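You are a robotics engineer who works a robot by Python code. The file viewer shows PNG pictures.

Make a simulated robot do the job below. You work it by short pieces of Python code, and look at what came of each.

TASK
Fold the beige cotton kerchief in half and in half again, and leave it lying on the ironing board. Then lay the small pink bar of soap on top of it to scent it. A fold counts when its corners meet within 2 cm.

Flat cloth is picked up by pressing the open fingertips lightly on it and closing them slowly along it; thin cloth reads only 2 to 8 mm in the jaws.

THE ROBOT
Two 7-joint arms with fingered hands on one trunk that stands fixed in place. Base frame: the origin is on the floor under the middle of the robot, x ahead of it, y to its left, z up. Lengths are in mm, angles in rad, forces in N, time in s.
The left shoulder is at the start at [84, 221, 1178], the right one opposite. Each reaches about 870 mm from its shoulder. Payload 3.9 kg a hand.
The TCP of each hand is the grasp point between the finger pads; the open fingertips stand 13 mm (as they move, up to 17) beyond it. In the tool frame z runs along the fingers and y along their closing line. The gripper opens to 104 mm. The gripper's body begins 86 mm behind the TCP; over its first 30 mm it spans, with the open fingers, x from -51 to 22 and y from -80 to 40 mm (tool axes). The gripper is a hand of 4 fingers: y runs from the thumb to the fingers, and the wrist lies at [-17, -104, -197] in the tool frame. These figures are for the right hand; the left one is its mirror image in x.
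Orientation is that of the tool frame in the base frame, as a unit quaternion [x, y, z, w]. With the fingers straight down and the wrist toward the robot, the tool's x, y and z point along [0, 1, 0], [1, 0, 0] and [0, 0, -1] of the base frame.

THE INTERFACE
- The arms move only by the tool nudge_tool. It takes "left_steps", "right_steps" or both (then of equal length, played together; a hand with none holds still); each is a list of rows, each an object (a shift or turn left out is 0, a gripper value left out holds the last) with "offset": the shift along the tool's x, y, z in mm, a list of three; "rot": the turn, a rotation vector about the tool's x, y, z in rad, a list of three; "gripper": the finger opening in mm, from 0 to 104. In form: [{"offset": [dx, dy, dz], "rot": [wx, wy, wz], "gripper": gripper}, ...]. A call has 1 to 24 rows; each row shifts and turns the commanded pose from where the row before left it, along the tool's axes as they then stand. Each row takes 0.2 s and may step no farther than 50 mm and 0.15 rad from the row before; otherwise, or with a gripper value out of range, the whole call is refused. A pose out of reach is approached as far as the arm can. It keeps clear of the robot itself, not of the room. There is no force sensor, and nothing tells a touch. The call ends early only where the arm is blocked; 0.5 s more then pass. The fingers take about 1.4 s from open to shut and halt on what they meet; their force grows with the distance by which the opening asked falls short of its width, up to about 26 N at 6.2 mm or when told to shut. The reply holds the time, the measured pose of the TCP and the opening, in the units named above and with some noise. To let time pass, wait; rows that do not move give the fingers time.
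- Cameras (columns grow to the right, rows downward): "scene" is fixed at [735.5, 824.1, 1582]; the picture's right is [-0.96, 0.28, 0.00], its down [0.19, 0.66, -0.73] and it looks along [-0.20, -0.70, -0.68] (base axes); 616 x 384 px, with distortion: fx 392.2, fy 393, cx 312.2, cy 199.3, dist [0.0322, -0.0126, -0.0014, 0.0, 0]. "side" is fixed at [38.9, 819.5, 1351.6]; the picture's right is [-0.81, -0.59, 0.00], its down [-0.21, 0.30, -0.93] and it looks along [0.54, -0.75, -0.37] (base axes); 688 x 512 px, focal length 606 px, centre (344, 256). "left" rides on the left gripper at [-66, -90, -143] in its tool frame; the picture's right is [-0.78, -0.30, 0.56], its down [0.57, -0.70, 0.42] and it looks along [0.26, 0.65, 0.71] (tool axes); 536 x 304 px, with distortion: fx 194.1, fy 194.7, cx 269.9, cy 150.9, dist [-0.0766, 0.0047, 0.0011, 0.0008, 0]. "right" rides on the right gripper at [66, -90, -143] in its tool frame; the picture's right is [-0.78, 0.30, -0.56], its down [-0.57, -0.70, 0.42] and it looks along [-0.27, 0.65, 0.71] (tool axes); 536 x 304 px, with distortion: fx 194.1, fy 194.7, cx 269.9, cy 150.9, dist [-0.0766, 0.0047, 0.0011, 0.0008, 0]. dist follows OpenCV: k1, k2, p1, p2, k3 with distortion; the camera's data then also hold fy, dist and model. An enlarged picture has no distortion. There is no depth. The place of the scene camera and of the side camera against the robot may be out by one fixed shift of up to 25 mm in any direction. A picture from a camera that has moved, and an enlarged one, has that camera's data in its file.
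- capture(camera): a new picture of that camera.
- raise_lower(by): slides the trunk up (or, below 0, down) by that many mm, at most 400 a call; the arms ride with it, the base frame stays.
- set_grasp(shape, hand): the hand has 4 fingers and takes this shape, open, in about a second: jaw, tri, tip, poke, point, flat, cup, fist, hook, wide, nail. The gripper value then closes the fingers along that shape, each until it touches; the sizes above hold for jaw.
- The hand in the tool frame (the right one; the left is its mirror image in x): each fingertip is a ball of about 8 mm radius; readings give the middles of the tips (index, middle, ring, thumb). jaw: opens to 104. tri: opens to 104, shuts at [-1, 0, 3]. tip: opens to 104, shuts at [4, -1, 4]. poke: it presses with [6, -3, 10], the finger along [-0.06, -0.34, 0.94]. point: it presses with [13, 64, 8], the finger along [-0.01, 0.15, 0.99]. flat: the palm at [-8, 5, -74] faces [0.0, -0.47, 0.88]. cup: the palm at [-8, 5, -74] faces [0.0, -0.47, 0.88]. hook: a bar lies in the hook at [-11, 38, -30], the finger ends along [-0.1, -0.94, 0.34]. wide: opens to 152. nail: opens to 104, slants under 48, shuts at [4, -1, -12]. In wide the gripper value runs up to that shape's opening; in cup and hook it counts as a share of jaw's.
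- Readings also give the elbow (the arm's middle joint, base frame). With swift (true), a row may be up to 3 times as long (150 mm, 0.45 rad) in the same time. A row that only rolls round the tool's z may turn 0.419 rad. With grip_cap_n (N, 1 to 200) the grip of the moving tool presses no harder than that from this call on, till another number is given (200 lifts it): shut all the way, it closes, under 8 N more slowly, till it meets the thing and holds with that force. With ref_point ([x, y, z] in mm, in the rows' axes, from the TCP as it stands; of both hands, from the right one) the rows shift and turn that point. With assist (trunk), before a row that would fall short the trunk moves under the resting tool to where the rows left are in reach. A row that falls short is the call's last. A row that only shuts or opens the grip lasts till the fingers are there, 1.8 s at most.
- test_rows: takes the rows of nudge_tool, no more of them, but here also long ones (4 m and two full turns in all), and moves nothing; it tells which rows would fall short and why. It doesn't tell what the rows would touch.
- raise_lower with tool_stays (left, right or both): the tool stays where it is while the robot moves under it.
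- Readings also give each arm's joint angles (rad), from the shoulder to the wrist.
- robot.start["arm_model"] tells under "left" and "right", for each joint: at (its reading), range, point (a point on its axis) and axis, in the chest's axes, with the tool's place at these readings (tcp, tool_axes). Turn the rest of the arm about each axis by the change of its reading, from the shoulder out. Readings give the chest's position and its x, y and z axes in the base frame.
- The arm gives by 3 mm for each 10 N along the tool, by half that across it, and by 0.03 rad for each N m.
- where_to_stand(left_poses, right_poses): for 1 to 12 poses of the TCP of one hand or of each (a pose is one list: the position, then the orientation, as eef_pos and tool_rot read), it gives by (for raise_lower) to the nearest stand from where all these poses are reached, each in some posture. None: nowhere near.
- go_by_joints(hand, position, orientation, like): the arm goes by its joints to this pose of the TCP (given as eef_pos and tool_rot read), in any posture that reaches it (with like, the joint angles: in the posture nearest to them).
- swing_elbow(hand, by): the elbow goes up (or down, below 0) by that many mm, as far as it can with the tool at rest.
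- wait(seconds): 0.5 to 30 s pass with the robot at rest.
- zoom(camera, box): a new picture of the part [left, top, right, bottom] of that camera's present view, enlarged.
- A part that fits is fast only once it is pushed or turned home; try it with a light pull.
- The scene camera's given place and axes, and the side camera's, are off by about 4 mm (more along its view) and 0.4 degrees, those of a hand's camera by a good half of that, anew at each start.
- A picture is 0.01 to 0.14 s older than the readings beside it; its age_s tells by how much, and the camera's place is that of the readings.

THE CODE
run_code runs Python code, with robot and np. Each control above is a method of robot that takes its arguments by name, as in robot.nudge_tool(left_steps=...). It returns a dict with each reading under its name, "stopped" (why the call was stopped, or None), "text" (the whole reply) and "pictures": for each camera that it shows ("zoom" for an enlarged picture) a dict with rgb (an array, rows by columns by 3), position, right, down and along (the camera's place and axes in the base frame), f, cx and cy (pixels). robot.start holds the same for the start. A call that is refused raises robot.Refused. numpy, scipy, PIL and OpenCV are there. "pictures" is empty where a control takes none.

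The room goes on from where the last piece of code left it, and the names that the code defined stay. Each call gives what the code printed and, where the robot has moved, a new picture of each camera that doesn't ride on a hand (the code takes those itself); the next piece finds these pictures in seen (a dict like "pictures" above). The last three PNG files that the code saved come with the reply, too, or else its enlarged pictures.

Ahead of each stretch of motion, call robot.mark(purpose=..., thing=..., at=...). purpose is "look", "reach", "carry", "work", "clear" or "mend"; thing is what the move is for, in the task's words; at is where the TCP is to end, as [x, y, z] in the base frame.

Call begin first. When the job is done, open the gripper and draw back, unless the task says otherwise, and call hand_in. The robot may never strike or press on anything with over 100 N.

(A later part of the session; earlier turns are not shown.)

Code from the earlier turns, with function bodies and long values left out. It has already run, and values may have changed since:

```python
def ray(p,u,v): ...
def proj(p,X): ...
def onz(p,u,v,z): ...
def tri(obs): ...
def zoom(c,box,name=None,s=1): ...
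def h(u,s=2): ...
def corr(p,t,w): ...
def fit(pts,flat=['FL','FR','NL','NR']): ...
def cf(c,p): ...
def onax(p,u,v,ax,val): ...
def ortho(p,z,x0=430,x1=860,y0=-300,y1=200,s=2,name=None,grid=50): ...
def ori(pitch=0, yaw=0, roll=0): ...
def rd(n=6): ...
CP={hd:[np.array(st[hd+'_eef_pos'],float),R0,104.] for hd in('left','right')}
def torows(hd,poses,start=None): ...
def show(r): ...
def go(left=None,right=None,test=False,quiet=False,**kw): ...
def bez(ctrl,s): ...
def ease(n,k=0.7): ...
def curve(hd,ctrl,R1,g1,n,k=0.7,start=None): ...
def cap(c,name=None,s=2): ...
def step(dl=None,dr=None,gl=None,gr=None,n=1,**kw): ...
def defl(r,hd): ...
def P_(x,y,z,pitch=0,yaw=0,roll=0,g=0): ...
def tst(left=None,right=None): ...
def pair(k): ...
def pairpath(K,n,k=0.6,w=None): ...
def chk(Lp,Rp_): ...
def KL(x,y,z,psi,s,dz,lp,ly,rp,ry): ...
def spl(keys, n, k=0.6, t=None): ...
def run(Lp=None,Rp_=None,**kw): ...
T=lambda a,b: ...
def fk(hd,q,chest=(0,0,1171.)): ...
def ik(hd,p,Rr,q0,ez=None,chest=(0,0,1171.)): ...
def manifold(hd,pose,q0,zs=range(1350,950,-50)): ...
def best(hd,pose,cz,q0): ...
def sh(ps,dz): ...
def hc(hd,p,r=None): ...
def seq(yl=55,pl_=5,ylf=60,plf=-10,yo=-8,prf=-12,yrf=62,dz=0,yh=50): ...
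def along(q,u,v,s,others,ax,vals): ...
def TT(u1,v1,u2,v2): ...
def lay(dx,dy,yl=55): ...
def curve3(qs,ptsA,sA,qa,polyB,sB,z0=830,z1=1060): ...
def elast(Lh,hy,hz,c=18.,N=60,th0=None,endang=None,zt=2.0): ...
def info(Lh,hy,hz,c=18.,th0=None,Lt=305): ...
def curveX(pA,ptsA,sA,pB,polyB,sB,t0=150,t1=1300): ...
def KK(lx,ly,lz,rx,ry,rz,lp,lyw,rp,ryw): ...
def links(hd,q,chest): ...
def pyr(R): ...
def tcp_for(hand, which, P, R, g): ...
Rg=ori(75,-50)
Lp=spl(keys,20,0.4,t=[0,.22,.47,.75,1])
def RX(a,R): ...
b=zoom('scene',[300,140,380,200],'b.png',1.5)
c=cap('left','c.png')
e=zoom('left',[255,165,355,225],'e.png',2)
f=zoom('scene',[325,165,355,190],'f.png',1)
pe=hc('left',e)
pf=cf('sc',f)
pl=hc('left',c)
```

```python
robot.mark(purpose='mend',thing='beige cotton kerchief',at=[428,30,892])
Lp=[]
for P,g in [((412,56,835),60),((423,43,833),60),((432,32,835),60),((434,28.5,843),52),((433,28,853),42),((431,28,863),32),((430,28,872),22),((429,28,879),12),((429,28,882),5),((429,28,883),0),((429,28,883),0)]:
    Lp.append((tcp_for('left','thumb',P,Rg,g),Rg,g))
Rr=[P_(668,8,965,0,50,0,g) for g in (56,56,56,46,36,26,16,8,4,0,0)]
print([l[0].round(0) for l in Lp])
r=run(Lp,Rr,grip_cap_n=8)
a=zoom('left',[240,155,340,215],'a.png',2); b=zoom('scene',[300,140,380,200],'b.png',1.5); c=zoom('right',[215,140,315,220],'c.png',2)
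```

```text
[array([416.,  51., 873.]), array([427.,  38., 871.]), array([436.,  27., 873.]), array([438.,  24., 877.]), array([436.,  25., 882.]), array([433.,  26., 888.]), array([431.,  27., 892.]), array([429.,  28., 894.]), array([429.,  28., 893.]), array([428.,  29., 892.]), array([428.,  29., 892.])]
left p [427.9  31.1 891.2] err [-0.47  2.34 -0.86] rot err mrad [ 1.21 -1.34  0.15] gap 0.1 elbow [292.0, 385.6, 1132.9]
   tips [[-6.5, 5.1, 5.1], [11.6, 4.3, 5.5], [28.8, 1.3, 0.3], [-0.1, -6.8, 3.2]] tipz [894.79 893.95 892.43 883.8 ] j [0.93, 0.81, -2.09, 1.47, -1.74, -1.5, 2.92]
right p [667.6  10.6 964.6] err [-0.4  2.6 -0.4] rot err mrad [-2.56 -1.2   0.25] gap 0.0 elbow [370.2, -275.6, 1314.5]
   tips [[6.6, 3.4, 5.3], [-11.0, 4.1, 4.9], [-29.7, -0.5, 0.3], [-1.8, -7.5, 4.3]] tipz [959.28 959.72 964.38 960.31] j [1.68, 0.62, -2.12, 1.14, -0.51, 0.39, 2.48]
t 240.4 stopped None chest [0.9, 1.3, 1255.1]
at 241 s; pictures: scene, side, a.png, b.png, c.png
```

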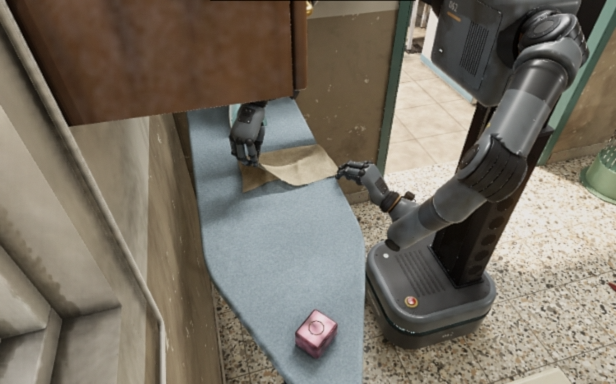

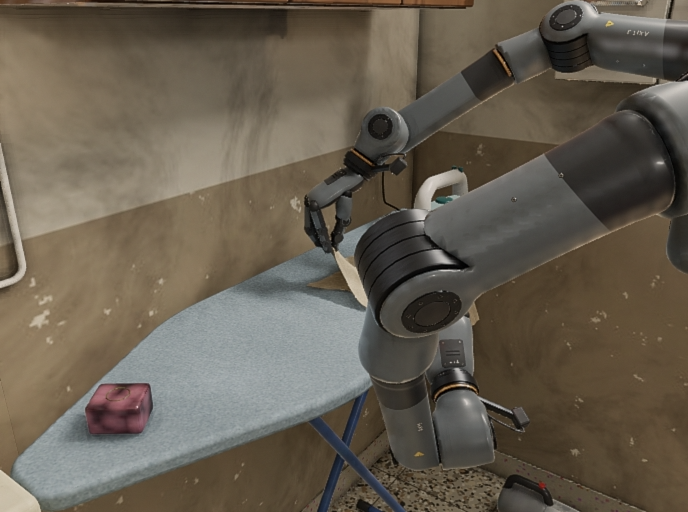

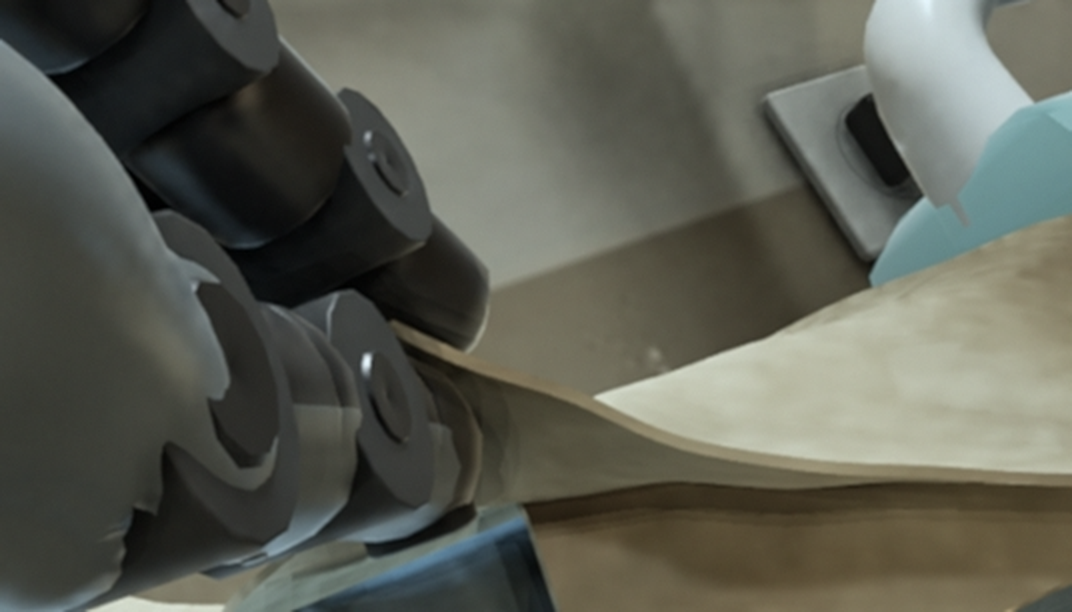

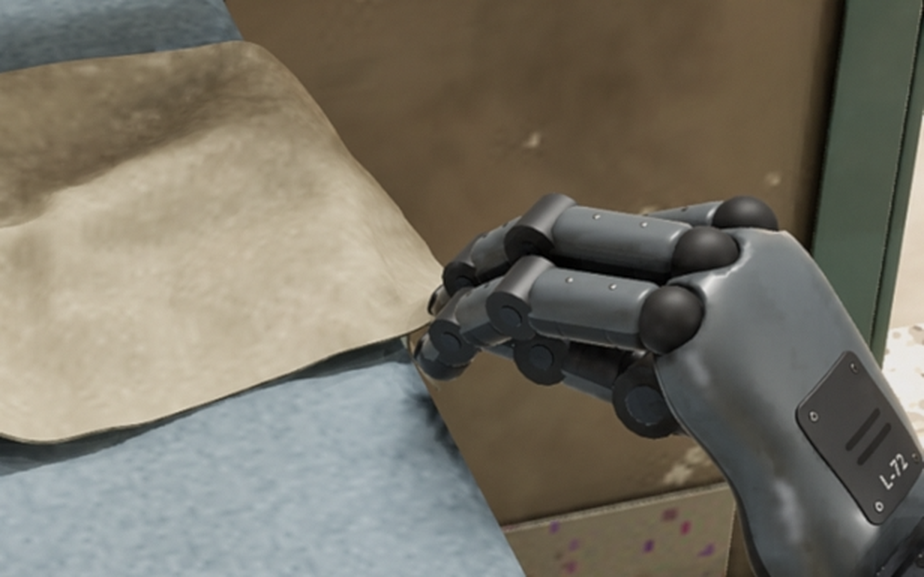

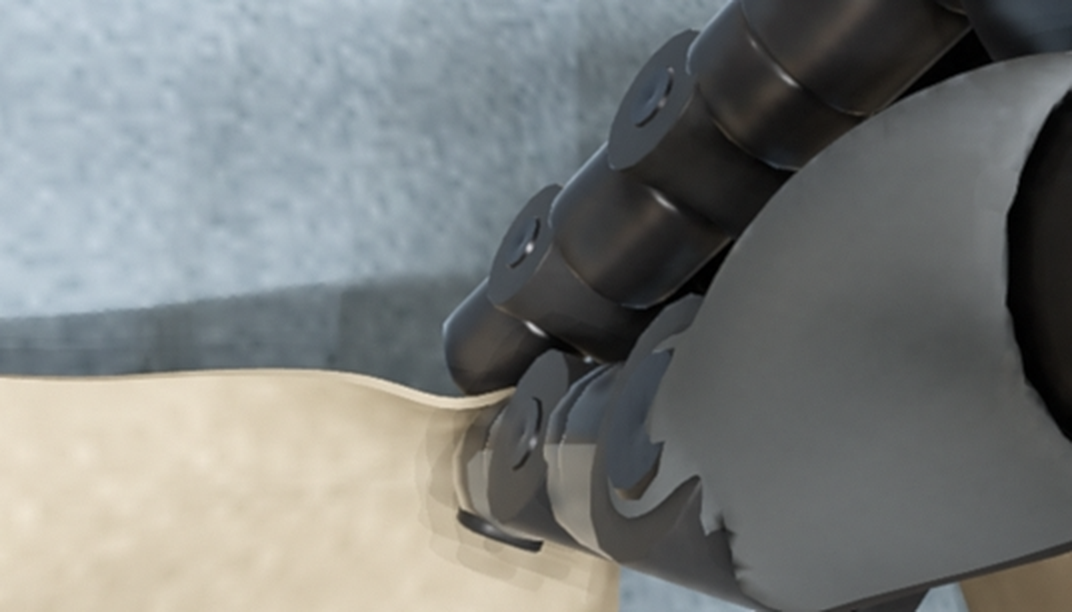

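```python
from scipy.interpolate import PchipInterpolator
def lpath(keys,n,k=0.5,t=None,g=0):
    K=np.array(keys,float)
    if t is None: t=np.r_[0,np.cumsum(np.linalg.norm(np.diff(K[:,:3],axis=0),axis=1))]
    t=np.array(t,float);f=PchipInterpolator(t/t[-1],K)
    return [(f(e)[:3],RX(f(e)[3],Rg),g) for e in np.minimum(ease(n,k),1)]
robot.mark(purpose='mend',thing='beige cotton kerchief',at=[409,-150,1016])
t=[0,.25,.52,.8,1]
Lk=[(*CP['left'][0],0),(419,5,945,12),(411,-45,998,28),(409,-108,1024,40),(409,-150,1016,45)]
Rk=[(668,8,965,0,50,0,0),(675,-8,980,1,52,0,0),(682,-45,1005,3,55,0,0),(684,-102,1023,6,58,0,0),(684,-145,1012,8,60,0,0)]
Lp=lpath(Lk,12,0.5,t); Rr=spl(Rk,12,0.5,t)
print([round(np.linalg.norm(l[0]-r_[0])) for l,r_ in zip(Lp,Rr)])
r=run(Lp,Rr)
a=zoom('side',[280,170,540,370],'a.png',1.5); b=zoom('scene',[210,90,390,215],'b.png',1.5); c=cap('left','c.png'); d=cap('right')
```

```text
[252, 254, 257, 261, 266, 271, 273, 274, 275, 275, 275, 275]
left p [ 408.8 -150.7 1016.1] err [-0.2 -0.7  0.1] rot err mrad [ 6.27 -0.17  2.16] gap 0.1 elbow [364.8, 308.7, 1259.5]
   tips [[-7.2, 5.8, 5.3], [11.6, 4.3, 5.5], [28.8, 1.3, 0.3], [0.9, -5.7, 4.2]] tipz [1012.17 1019.82 1029.76 1010.47] j [1.46, 0.68, -1.99, 2.17, -0.57, -0.97, 1.64]
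right p [ 680.4 -144.7 1014.2] err [-3.6  0.3  2.2] rot err mrad [-6.17 -4.46  0.1 ] gap 0.0 elbow [325.2, -390.4, 1291.3]
   tips [[7.2, 4.1, 3.6], [-11.0, 4.1, 4.9], [-29.7, -0.5, 0.3], [-1.8, -7.5, 4.3]] tipz [1011.14 1009.98 1014.04 1008.93] j [1.45, 1.02, -1.8, 1.18, -0.41, 0.65, 1.89]
t 244.1 stopped None chest [-0.7, -0.1, 1256.2]
at 245 s; pictures: scene, side, a.png, b.png, c.png
```

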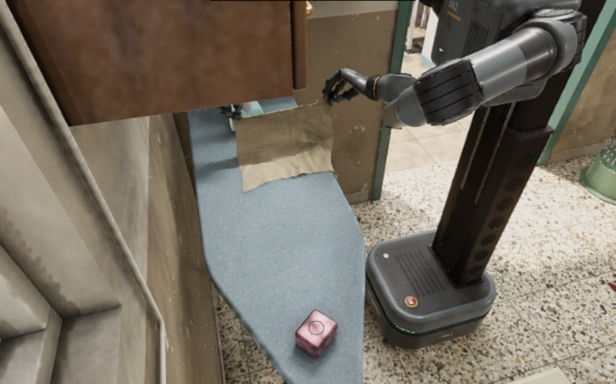

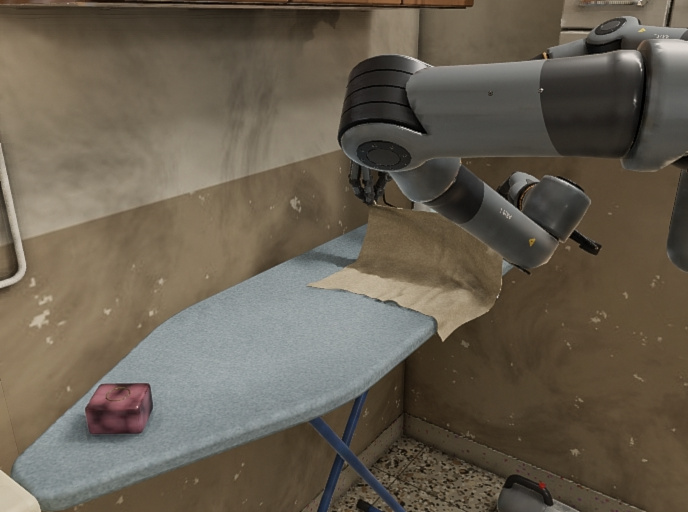

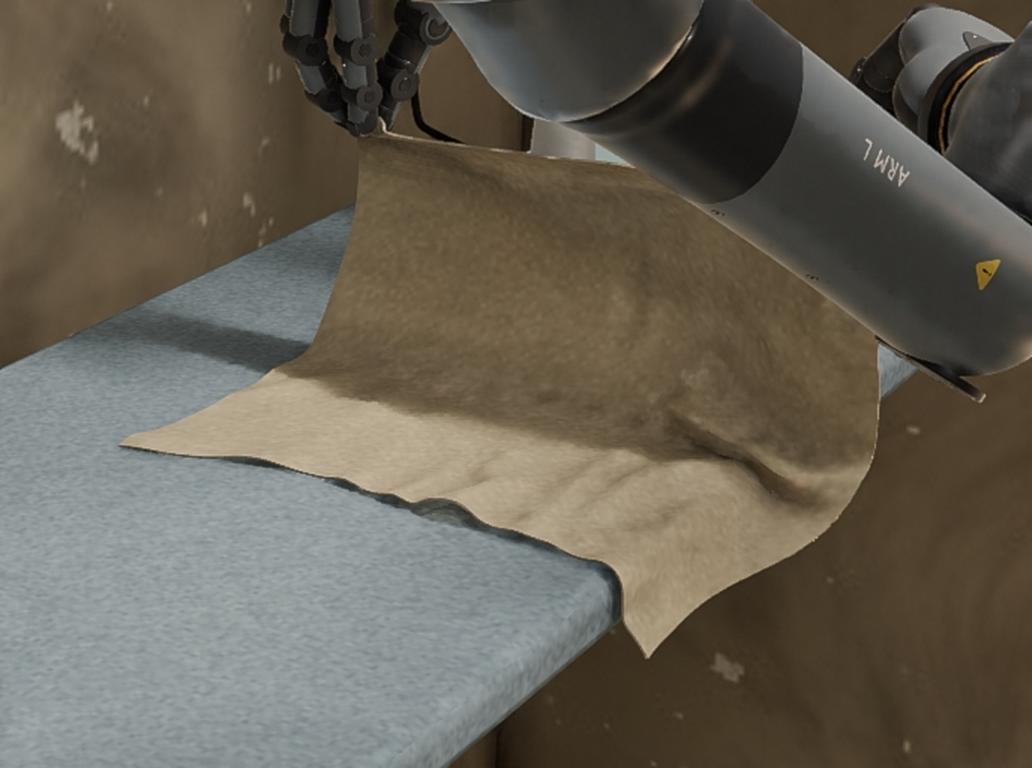

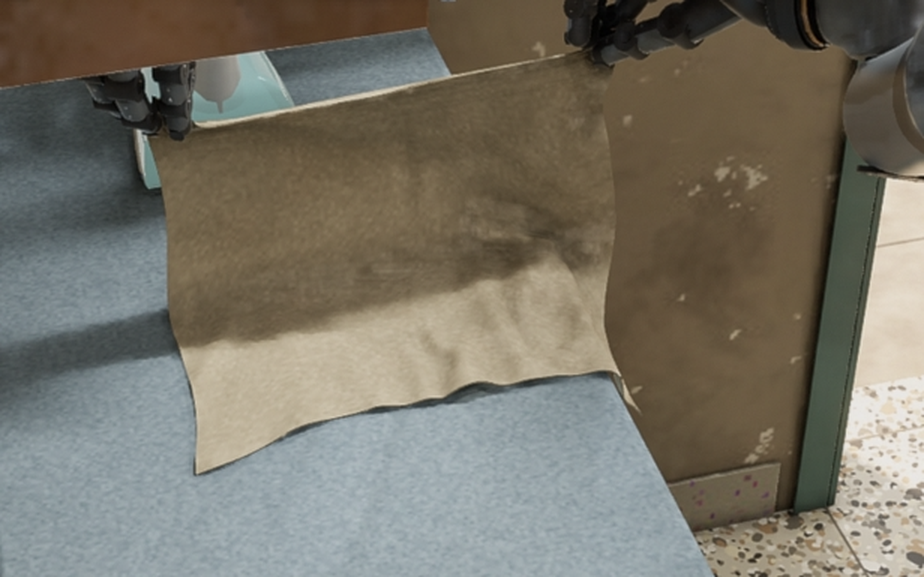

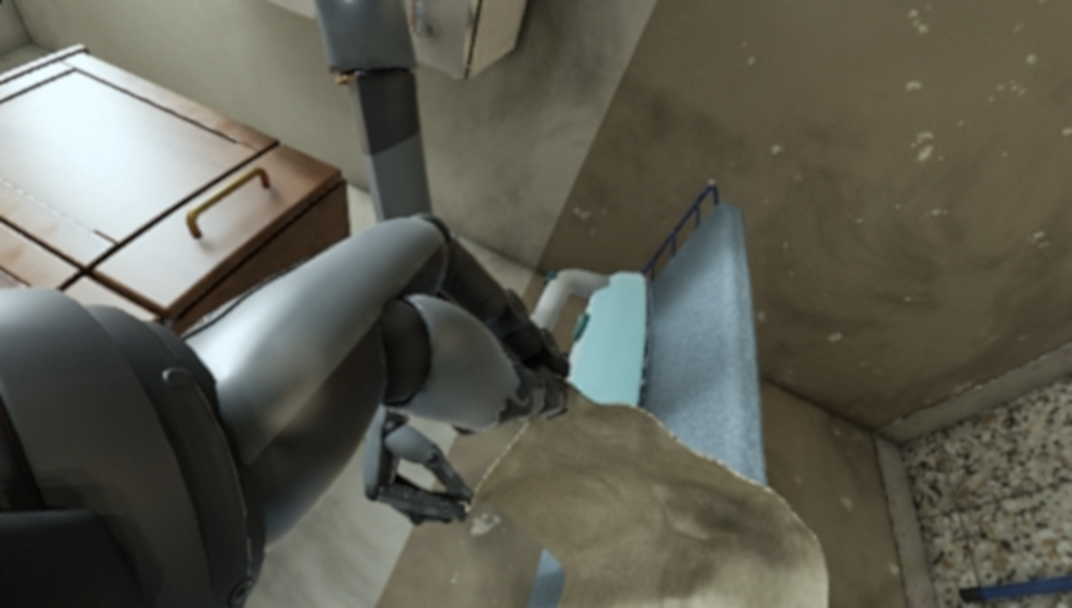

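```python
pa=cf('sd',a); ps=cf('sc',b); pl=hc('left',c); pr=hc('right',d)
print('Bf',TT(119,445,195,475),'Bn',TT(647,658,639,415))
fe_s=[(119,445),(170,427),(220,402),(272,370),(300,355),(318,330),(335,285),(350,230),(358,180),(360,140)]
fe_c=[(195,475),(197,435),(192,390),(180,350),(170,315),(167,270),(168,220),(161,175),(151,140)]
E=curve3(ps,fe_c,1.5,pa,fe_s,1.5); s_=np.r_[0,np.cumsum(np.linalg.norm(np.diff(E[:,:3],axis=0),axis=1))]
print(np.c_[E,s_].round(1))
e=cap('right','e.png'); f=zoom('right',[225,160,305,230],'f.png',1.5); g=zoom('left',[250,160,330,230],'g.png',1.5)
```

```text
Bf (array([708.26,  28.87, 882.08]), [0.6, 0.6]) Bn (array([432.43,  10.04, 846.72]), [0.9, 0.9])
[[ 708.4   29.2  881.7    2.4    0. ]
 [ 701.9   -4.8  882.     0.5   34.7]
 [ 698.4  -44.4  884.     0.3   74.4]
 [ 699.6  -83.7  884.9    0.2  113.8]
 [ 700.4 -118.1  886.9    0.2  148.3]
 [ 696.9 -135.   909.     0.4  176.3]
 [ 691.1 -142.1  940.6    0.4  209.2]
 [ 690.6 -150.2  967.9    0.2  237.7]
 [ 692.9 -156.3  989.3    0.1  260. ]]
at 245 s; pictures: e.png, f.png, g.png
```

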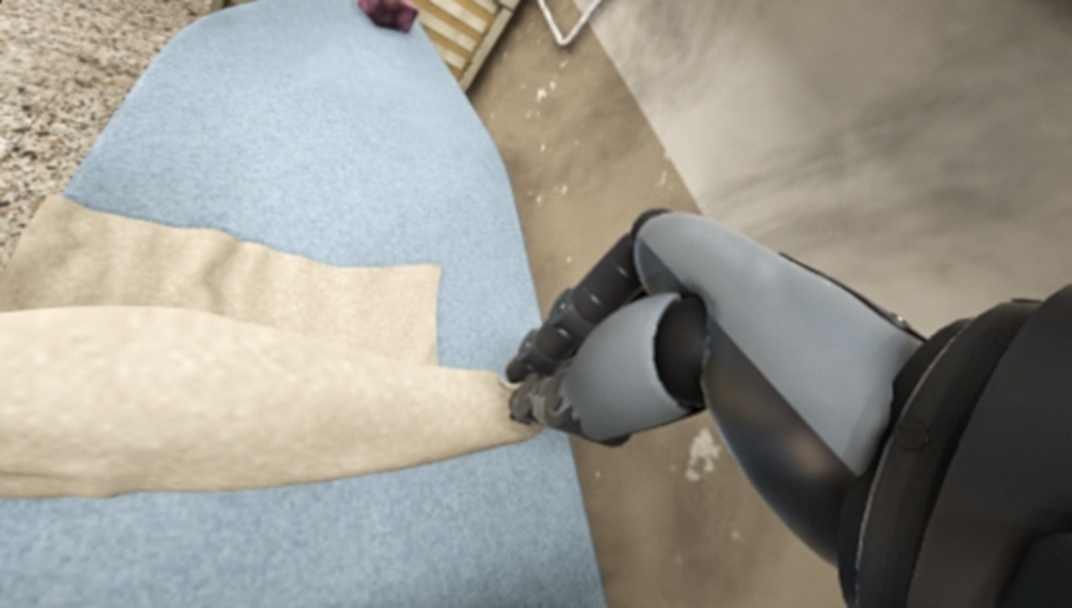

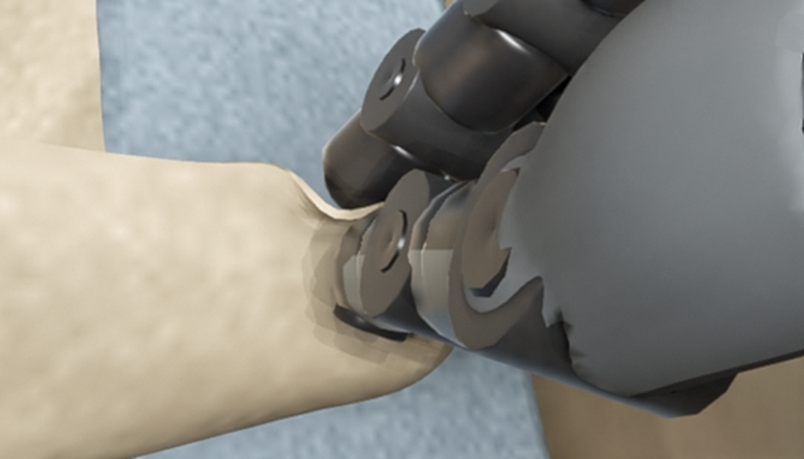

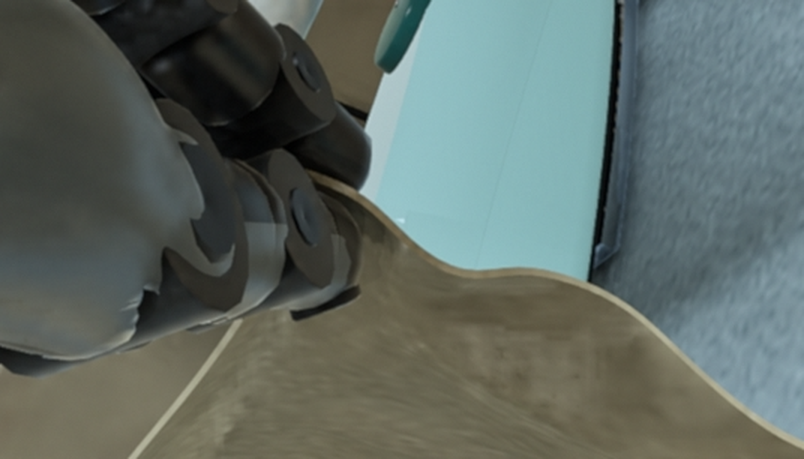

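```python
robot.mark(purpose='work',thing='beige cotton kerchief',at=[412,-24,943])
t=[0,.2,.45,.78,1]
Lk=[(409,-150,1016,45),(410,-122,1004,42),(411,-86,986,37),(412,-46,953,26),(412,-24,943,18)]
Rk=[(684,-145,1012,8,60,0,0),(686,-116,997,4,60,0,0),(687,-80,975,0,59,0,0),(688,-41,944,-4,58,0,0),(688,-18,934,-6,57,0,0)]
Lp=lpath(Lk,12,0.35,t); Rr=spl(Rk,12,0.35,t)
r=run(Lp,Rr)
a=zoom('side',[280,190,540,390],'a.png',1.5); b=zoom('scene',[210,100,390,225],'b.png',1.5); c=cap('left','c.png'); d=cap('right')
```

```text
left p [409.7 -22.4 941.3] err [-2.3  1.6 -1.7] rot err mrad [-1.63  2.87 -2.98] gap 0.1 elbow [307.8, 393.3, 1197.0]
   tips [[-7.2, 5.8, 5.3], [11.6, 4.3, 5.5], [28.8, 1.3, 0.3], [-0.2, -5.4, 4.0]] tipz [942.35 944.64 947.9  934.73] j [1.15, 0.93, -2.12, 1.89, -1.54, -1.16, 2.51]
right p [686.6 -16.7 935.4] err [-1.4  1.3  1.4] rot err mrad [ 2.84  1.48 -1.15] gap 0.0 elbow [381.6, -259.5, 1266.0]
   tips [[7.2, 4.1, 3.6], [-11.0, 4.1, 4.9], [-29.7, -0.5, 0.3], [-1.8, -7.5, 4.3]] tipz [931.42 930.07 935.07 931.89] j [1.56, 0.52, -2.05, 0.84, -0.48, 0.65, 2.27]
t 247.6 stopped None chest [1.0, -0.1, 1251.8]
at 248 s; pictures: scene, side, a.png, b.png, c.png
```

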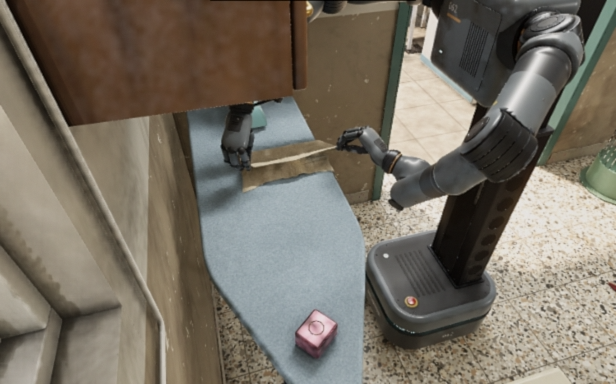

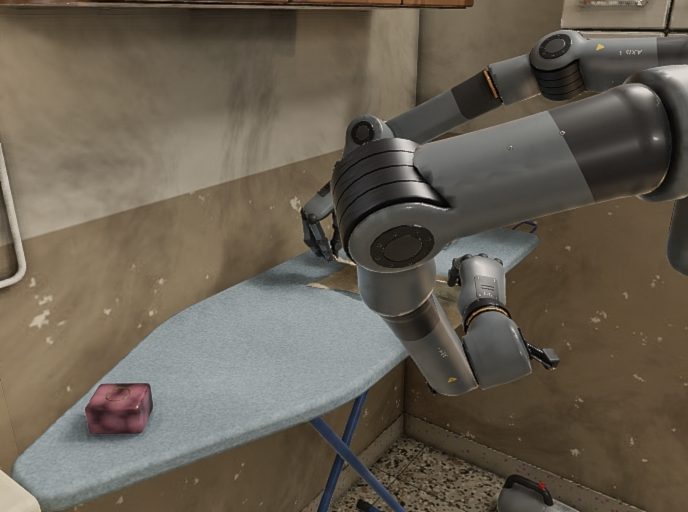

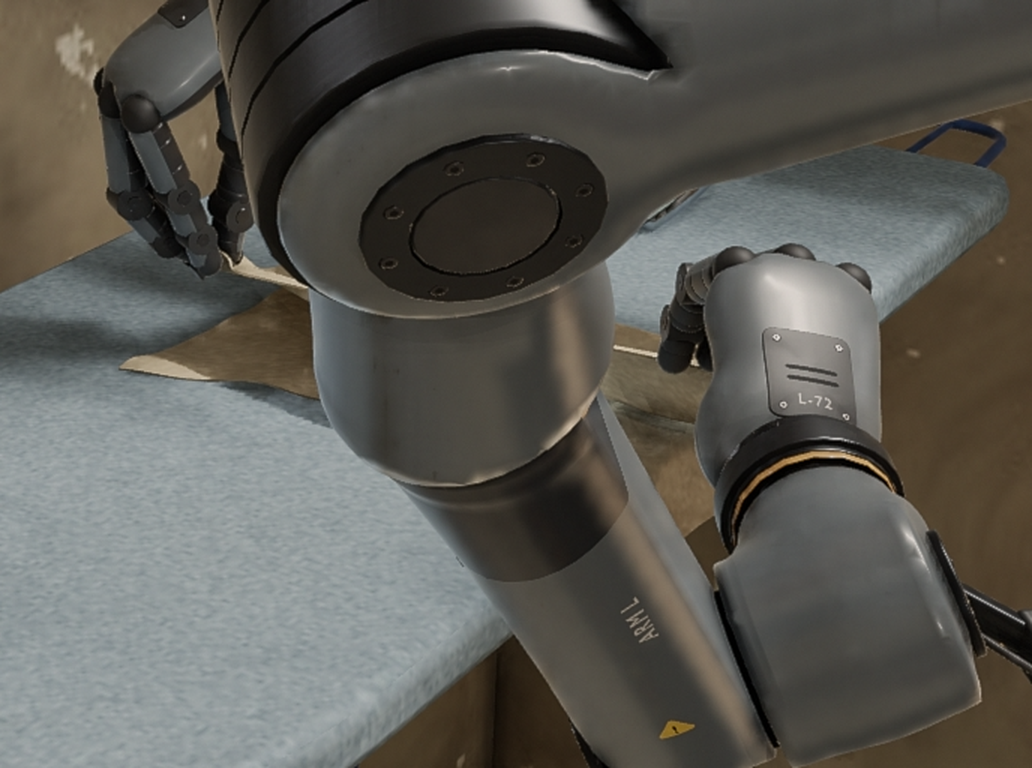

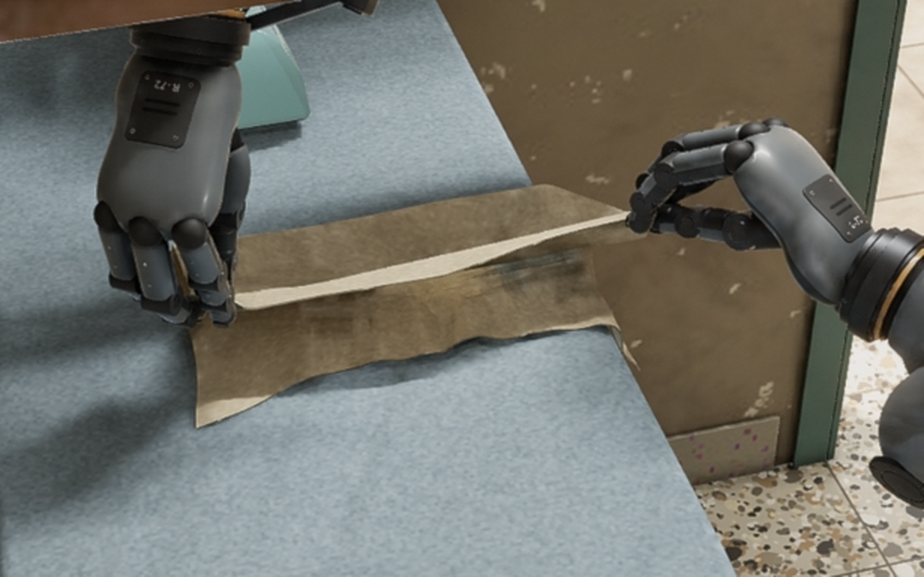

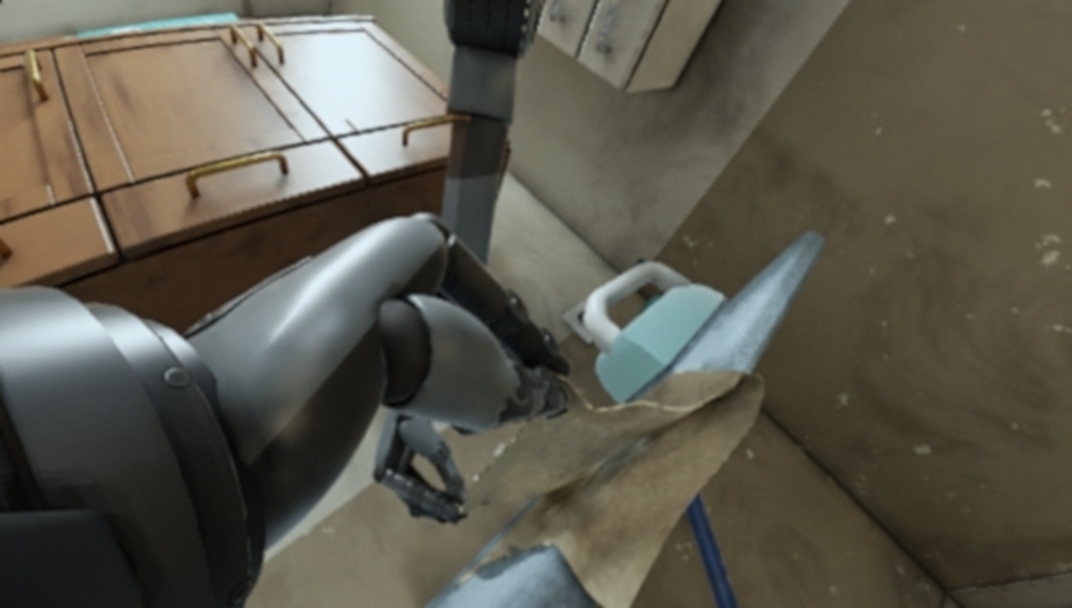

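```python
pa=cf('sd',a); ps=cf('sc',b); pl=hc('left',c); pr=hc('right',d)
print('Bf',TT(119,368,196,429))
for nm,pp in [('before',[(235,240),(330,226),(430,207),(525,193)]),('now',[(240,237),(330,221),(430,203),(530,185)])]:
    print(nm,[onz(ps,h(u,1.5),h(v,1.5),895).round(0)[:2] for u,v in pp])
e=cap('right','e.png'); f=zoom('left',[270,170,400,290],'f.png',2); g=zoom('scene',[235,130,345,190],'g.png',2)
```

```text
Bf (array([707.89,  29.42, 882.39]), [0.7, 0.7])
before [array([ 657., -126.]), array([ 597., -124.]), array([ 530., -126.]), array([ 467., -124.])]
now [array([ 654., -128.]), array([ 595., -129.]), array([ 529., -130.]), array([ 461., -132.])]
at 248 s; pictures: e.png, f.png, g.png
```

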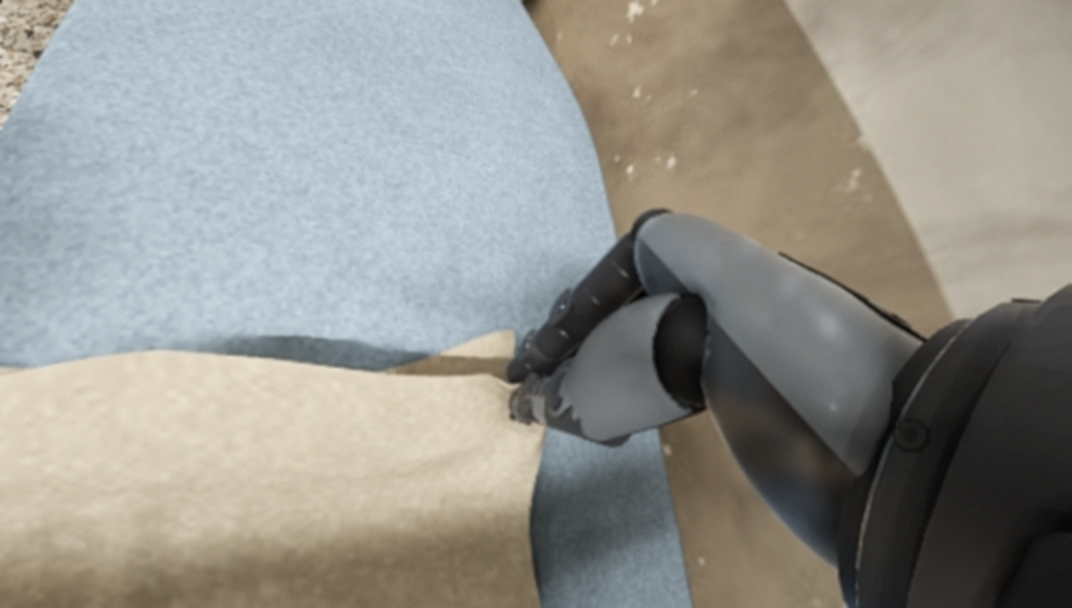

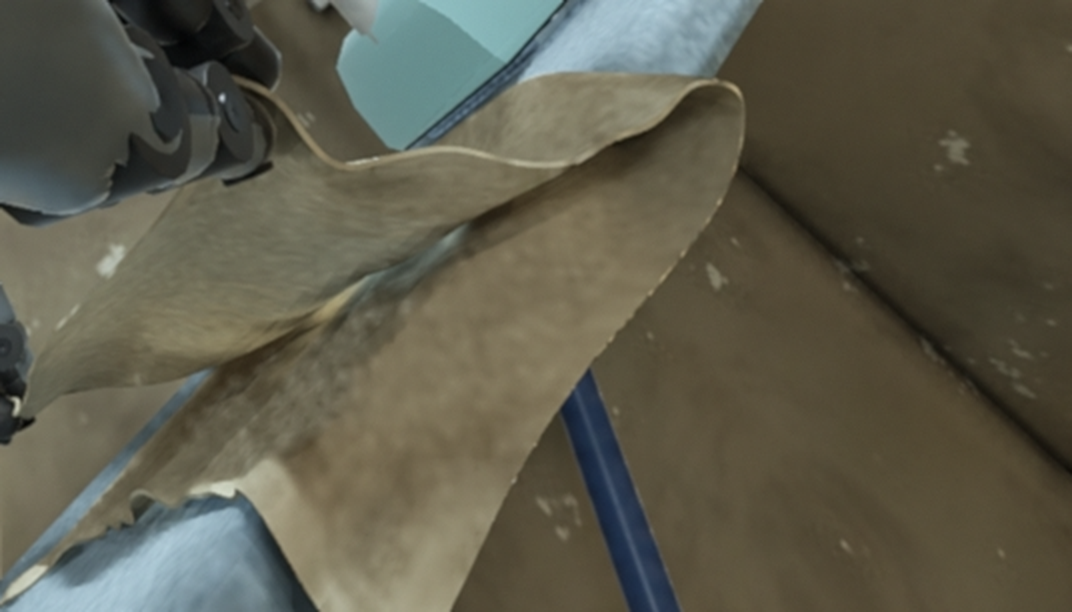

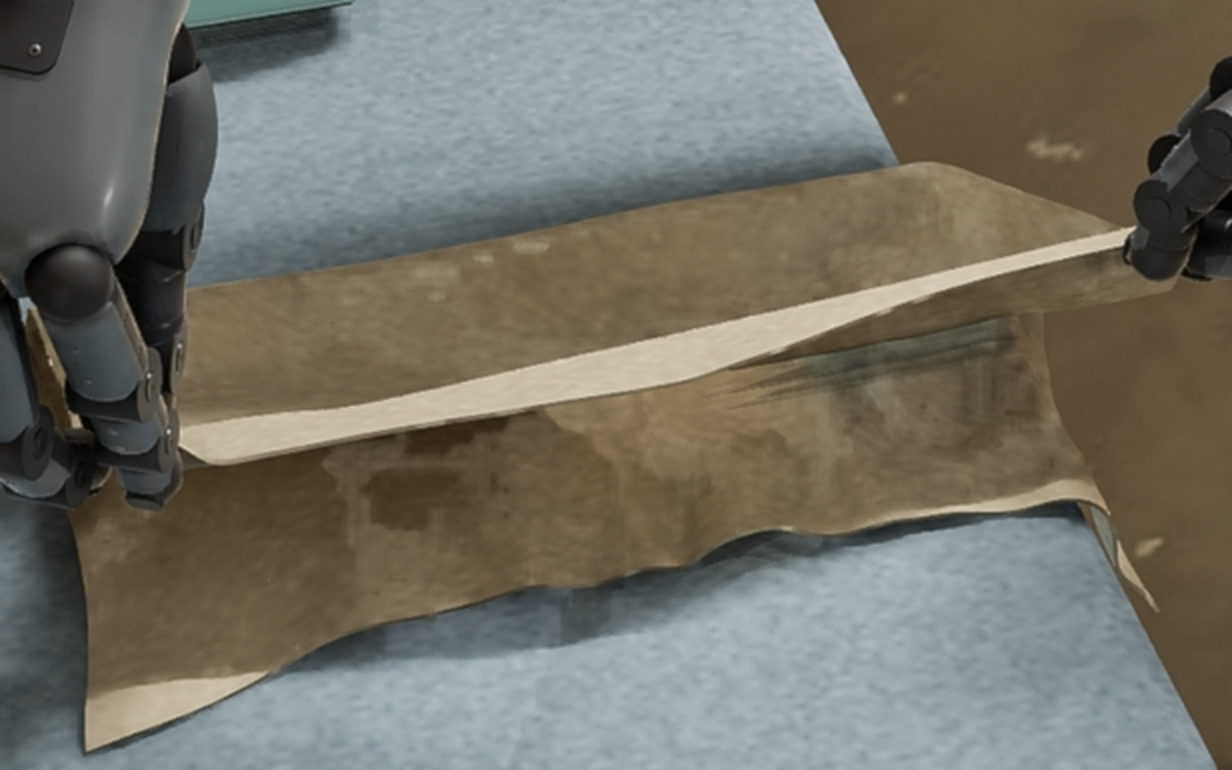

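```python
robot.mark(purpose='work',thing='beige cotton kerchief',at=[413,-7,938])
Lp=lpath([(412,-24,943,18),(413,-7,938,12)],3,0.4); Rr=spl([(688,-18,934,-6,57,0,0),(689,2,931,-4,55,0,0)],3,0.4)
r=run(Lp,Rr)
e=cap('right','e.png'); f=zoom('left',[270,170,400,290],'f.png',2); g=zoom('scene',[235,130,345,190],'g.png',2)
```

```text
left p [413.6  -5.2 935.9] err [ 0.6  1.8 -2.1] rot err mrad [-1.04 -2.59 -1.56] gap 0.1 elbow [303.2, 403.1, 1185.1]
   tips [[-7.2, 5.8, 5.3], [11.6, 4.3, 5.5], [28.8, 1.3, 0.3], [-0.2, -5.4, 4.0]] tipz [938.03 939.13 940.84 929.37] j [1.1, 0.92, -2.12, 1.81, -1.63, -1.26, 2.63]
right p [688.2   5.1 932.5] err [-0.8  3.1  1.5] rot err mrad [ 0.23 -1.14 -0.96] gap 0.0 elbow [381.2, -251.5, 1265.3]
   tips [[7.2, 4.1, 3.6], [-11.0, 4.1, 4.9], [-29.7, -0.5, 0.3], [-1.8, -7.5, 4.3]] tipz [928.62 927.34 932.26 928.73] j [1.56, 0.49, -2.05, 0.84, -0.48, 0.59, 2.32]
t 248.8 stopped None chest [0.6, 0.1, 1251.9]
at 250 s; pictures: scene, side, e.png, f.png, g.png
```

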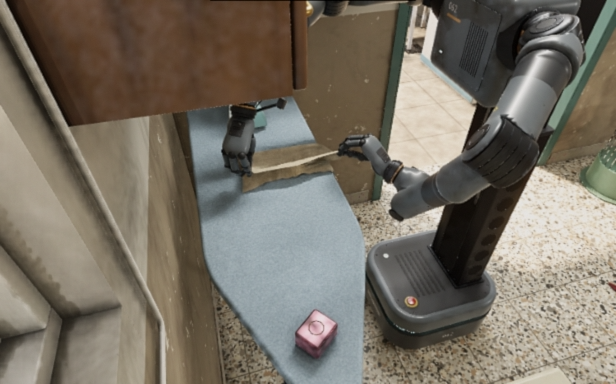

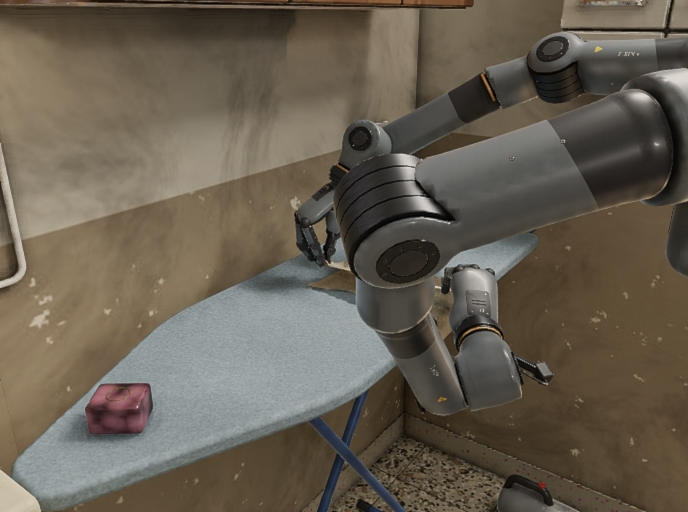

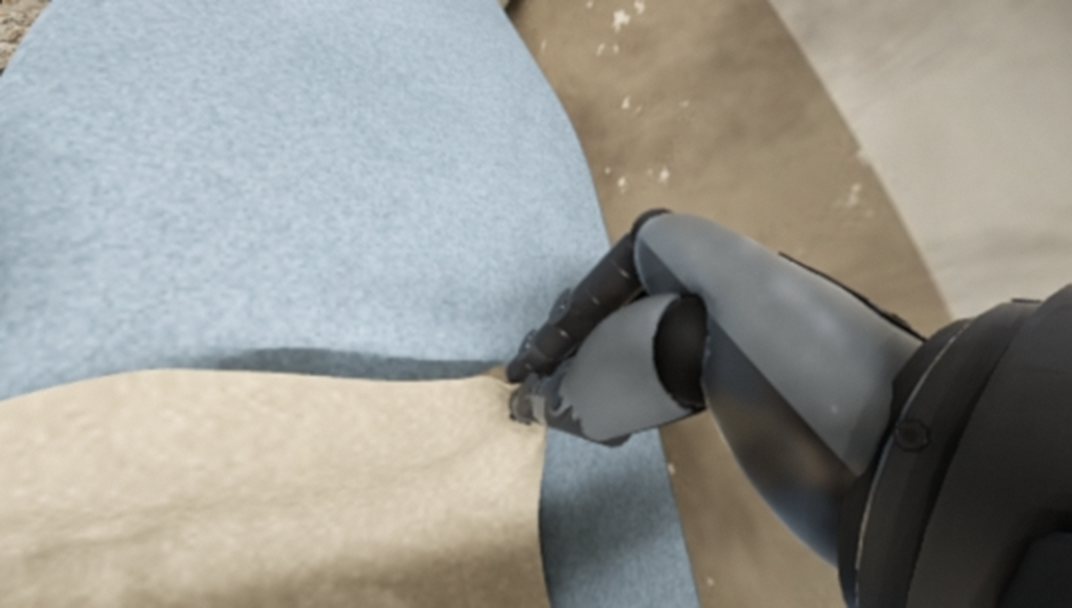

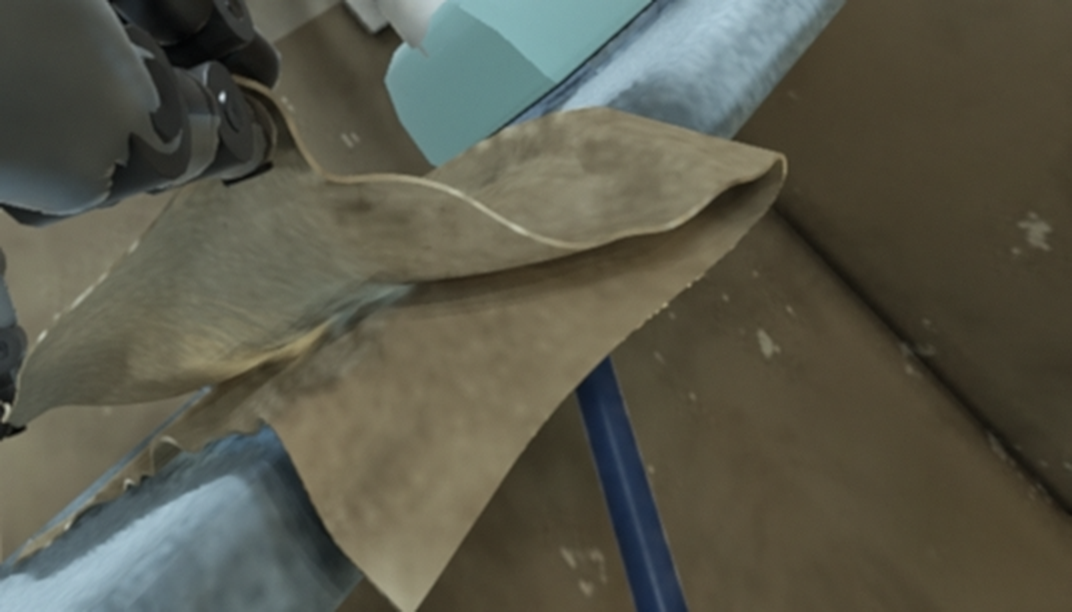

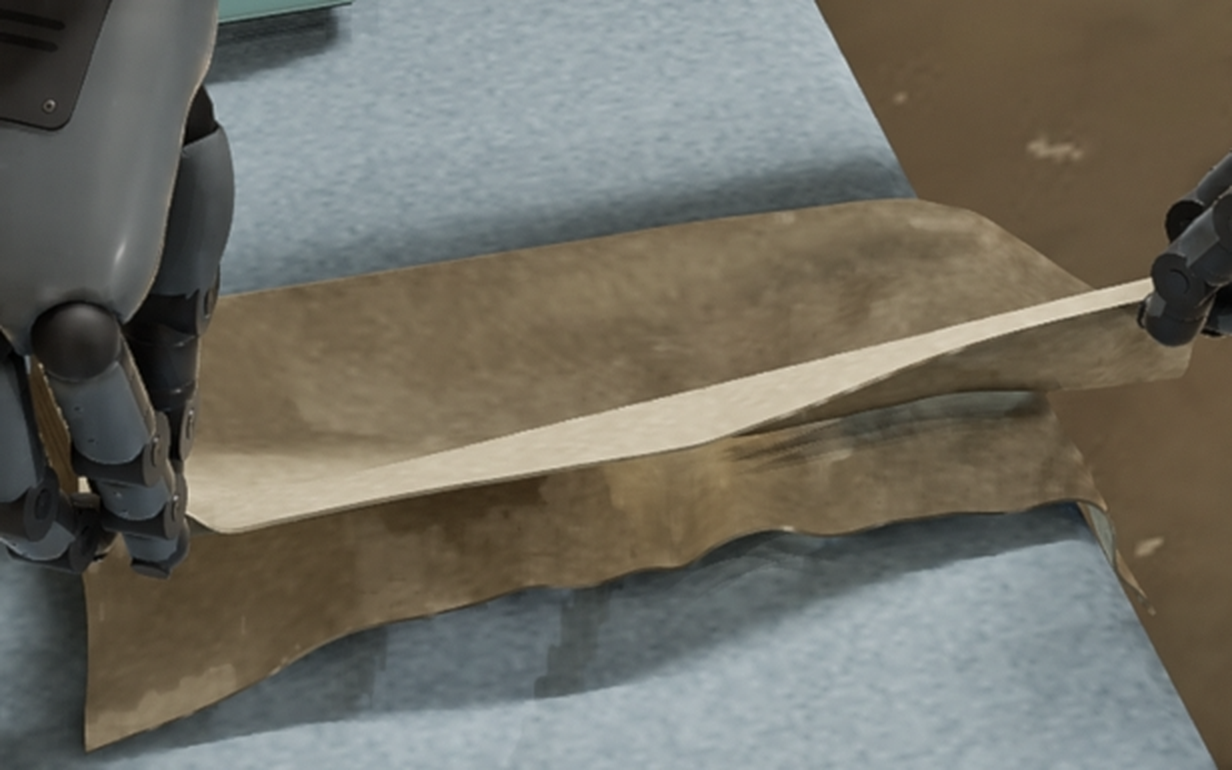

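```python
pg=cf('sc',g); pf=hc('left',f); pe=hc('right',e)
for z in (890,895):
    print(z,[onz(pg,h(u),h(v),z).round(0)[:2] for u,v in [(222,296),(400,268),(550,245),(700,220),(880,198)]])
print('prev',[onz(pg,h(u),h(v),895).round(0)[:2] for u,v in [(222,285),(400,256),(550,225),(700,197),(880,168)]])
print('Bf',onz(pg,h(86),h(751),882.5))
print('Bn',tri([(pg,h(1155),h(612)),(pf,h(410),h(615))]))
print('near fold at board',tri([(pg,h(965),h(207)),(pf,h(603),h(108))]))
print('kink',tri([(pg,h(1186),h(378)),(pf,h(325),h(177))]))
for x in (400,410,420): print(x,onax(pf,h(787),h(162),0,x))
a=zoom('right',[200,180,330,304],'a.png',2); b=zoom('side',[290,230,350,300],'b.png',1.5); c=zoom('scene',[228,135,278,195],'c.png',1.5)
```

```text
890 [array([ 646., -130.]), array([ 598., -129.]), array([ 558., -128.]), array([ 516., -127.]), array([ 467., -124.])]
895 [array([ 647., -123.]), array([ 600., -122.]), array([ 559., -121.]), array([ 518., -121.]), array([ 469., -117.])]
prev [array([ 646., -127.]), array([ 598., -127.]), array([ 557., -130.]), array([ 515., -131.]), array([ 465., -130.])]
Bf [707.88  30.08 882.5 ]
Bn (array([433.64,  13.24, 846.62]), [0.0, 0.0])
near fold at board (array([ 443.7 , -121.66,  882.97]), [0.8, 0.8])
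kink (array([417.69, -13.23, 906.79]), [6.2, 6.2])
400 [ 400.   -104.93  853.61]
410 [ 410.   -118.1   850.14]
420 [ 420.   -131.28  846.68]
at 250 s; pictures: a.png, b.png, c.png
```

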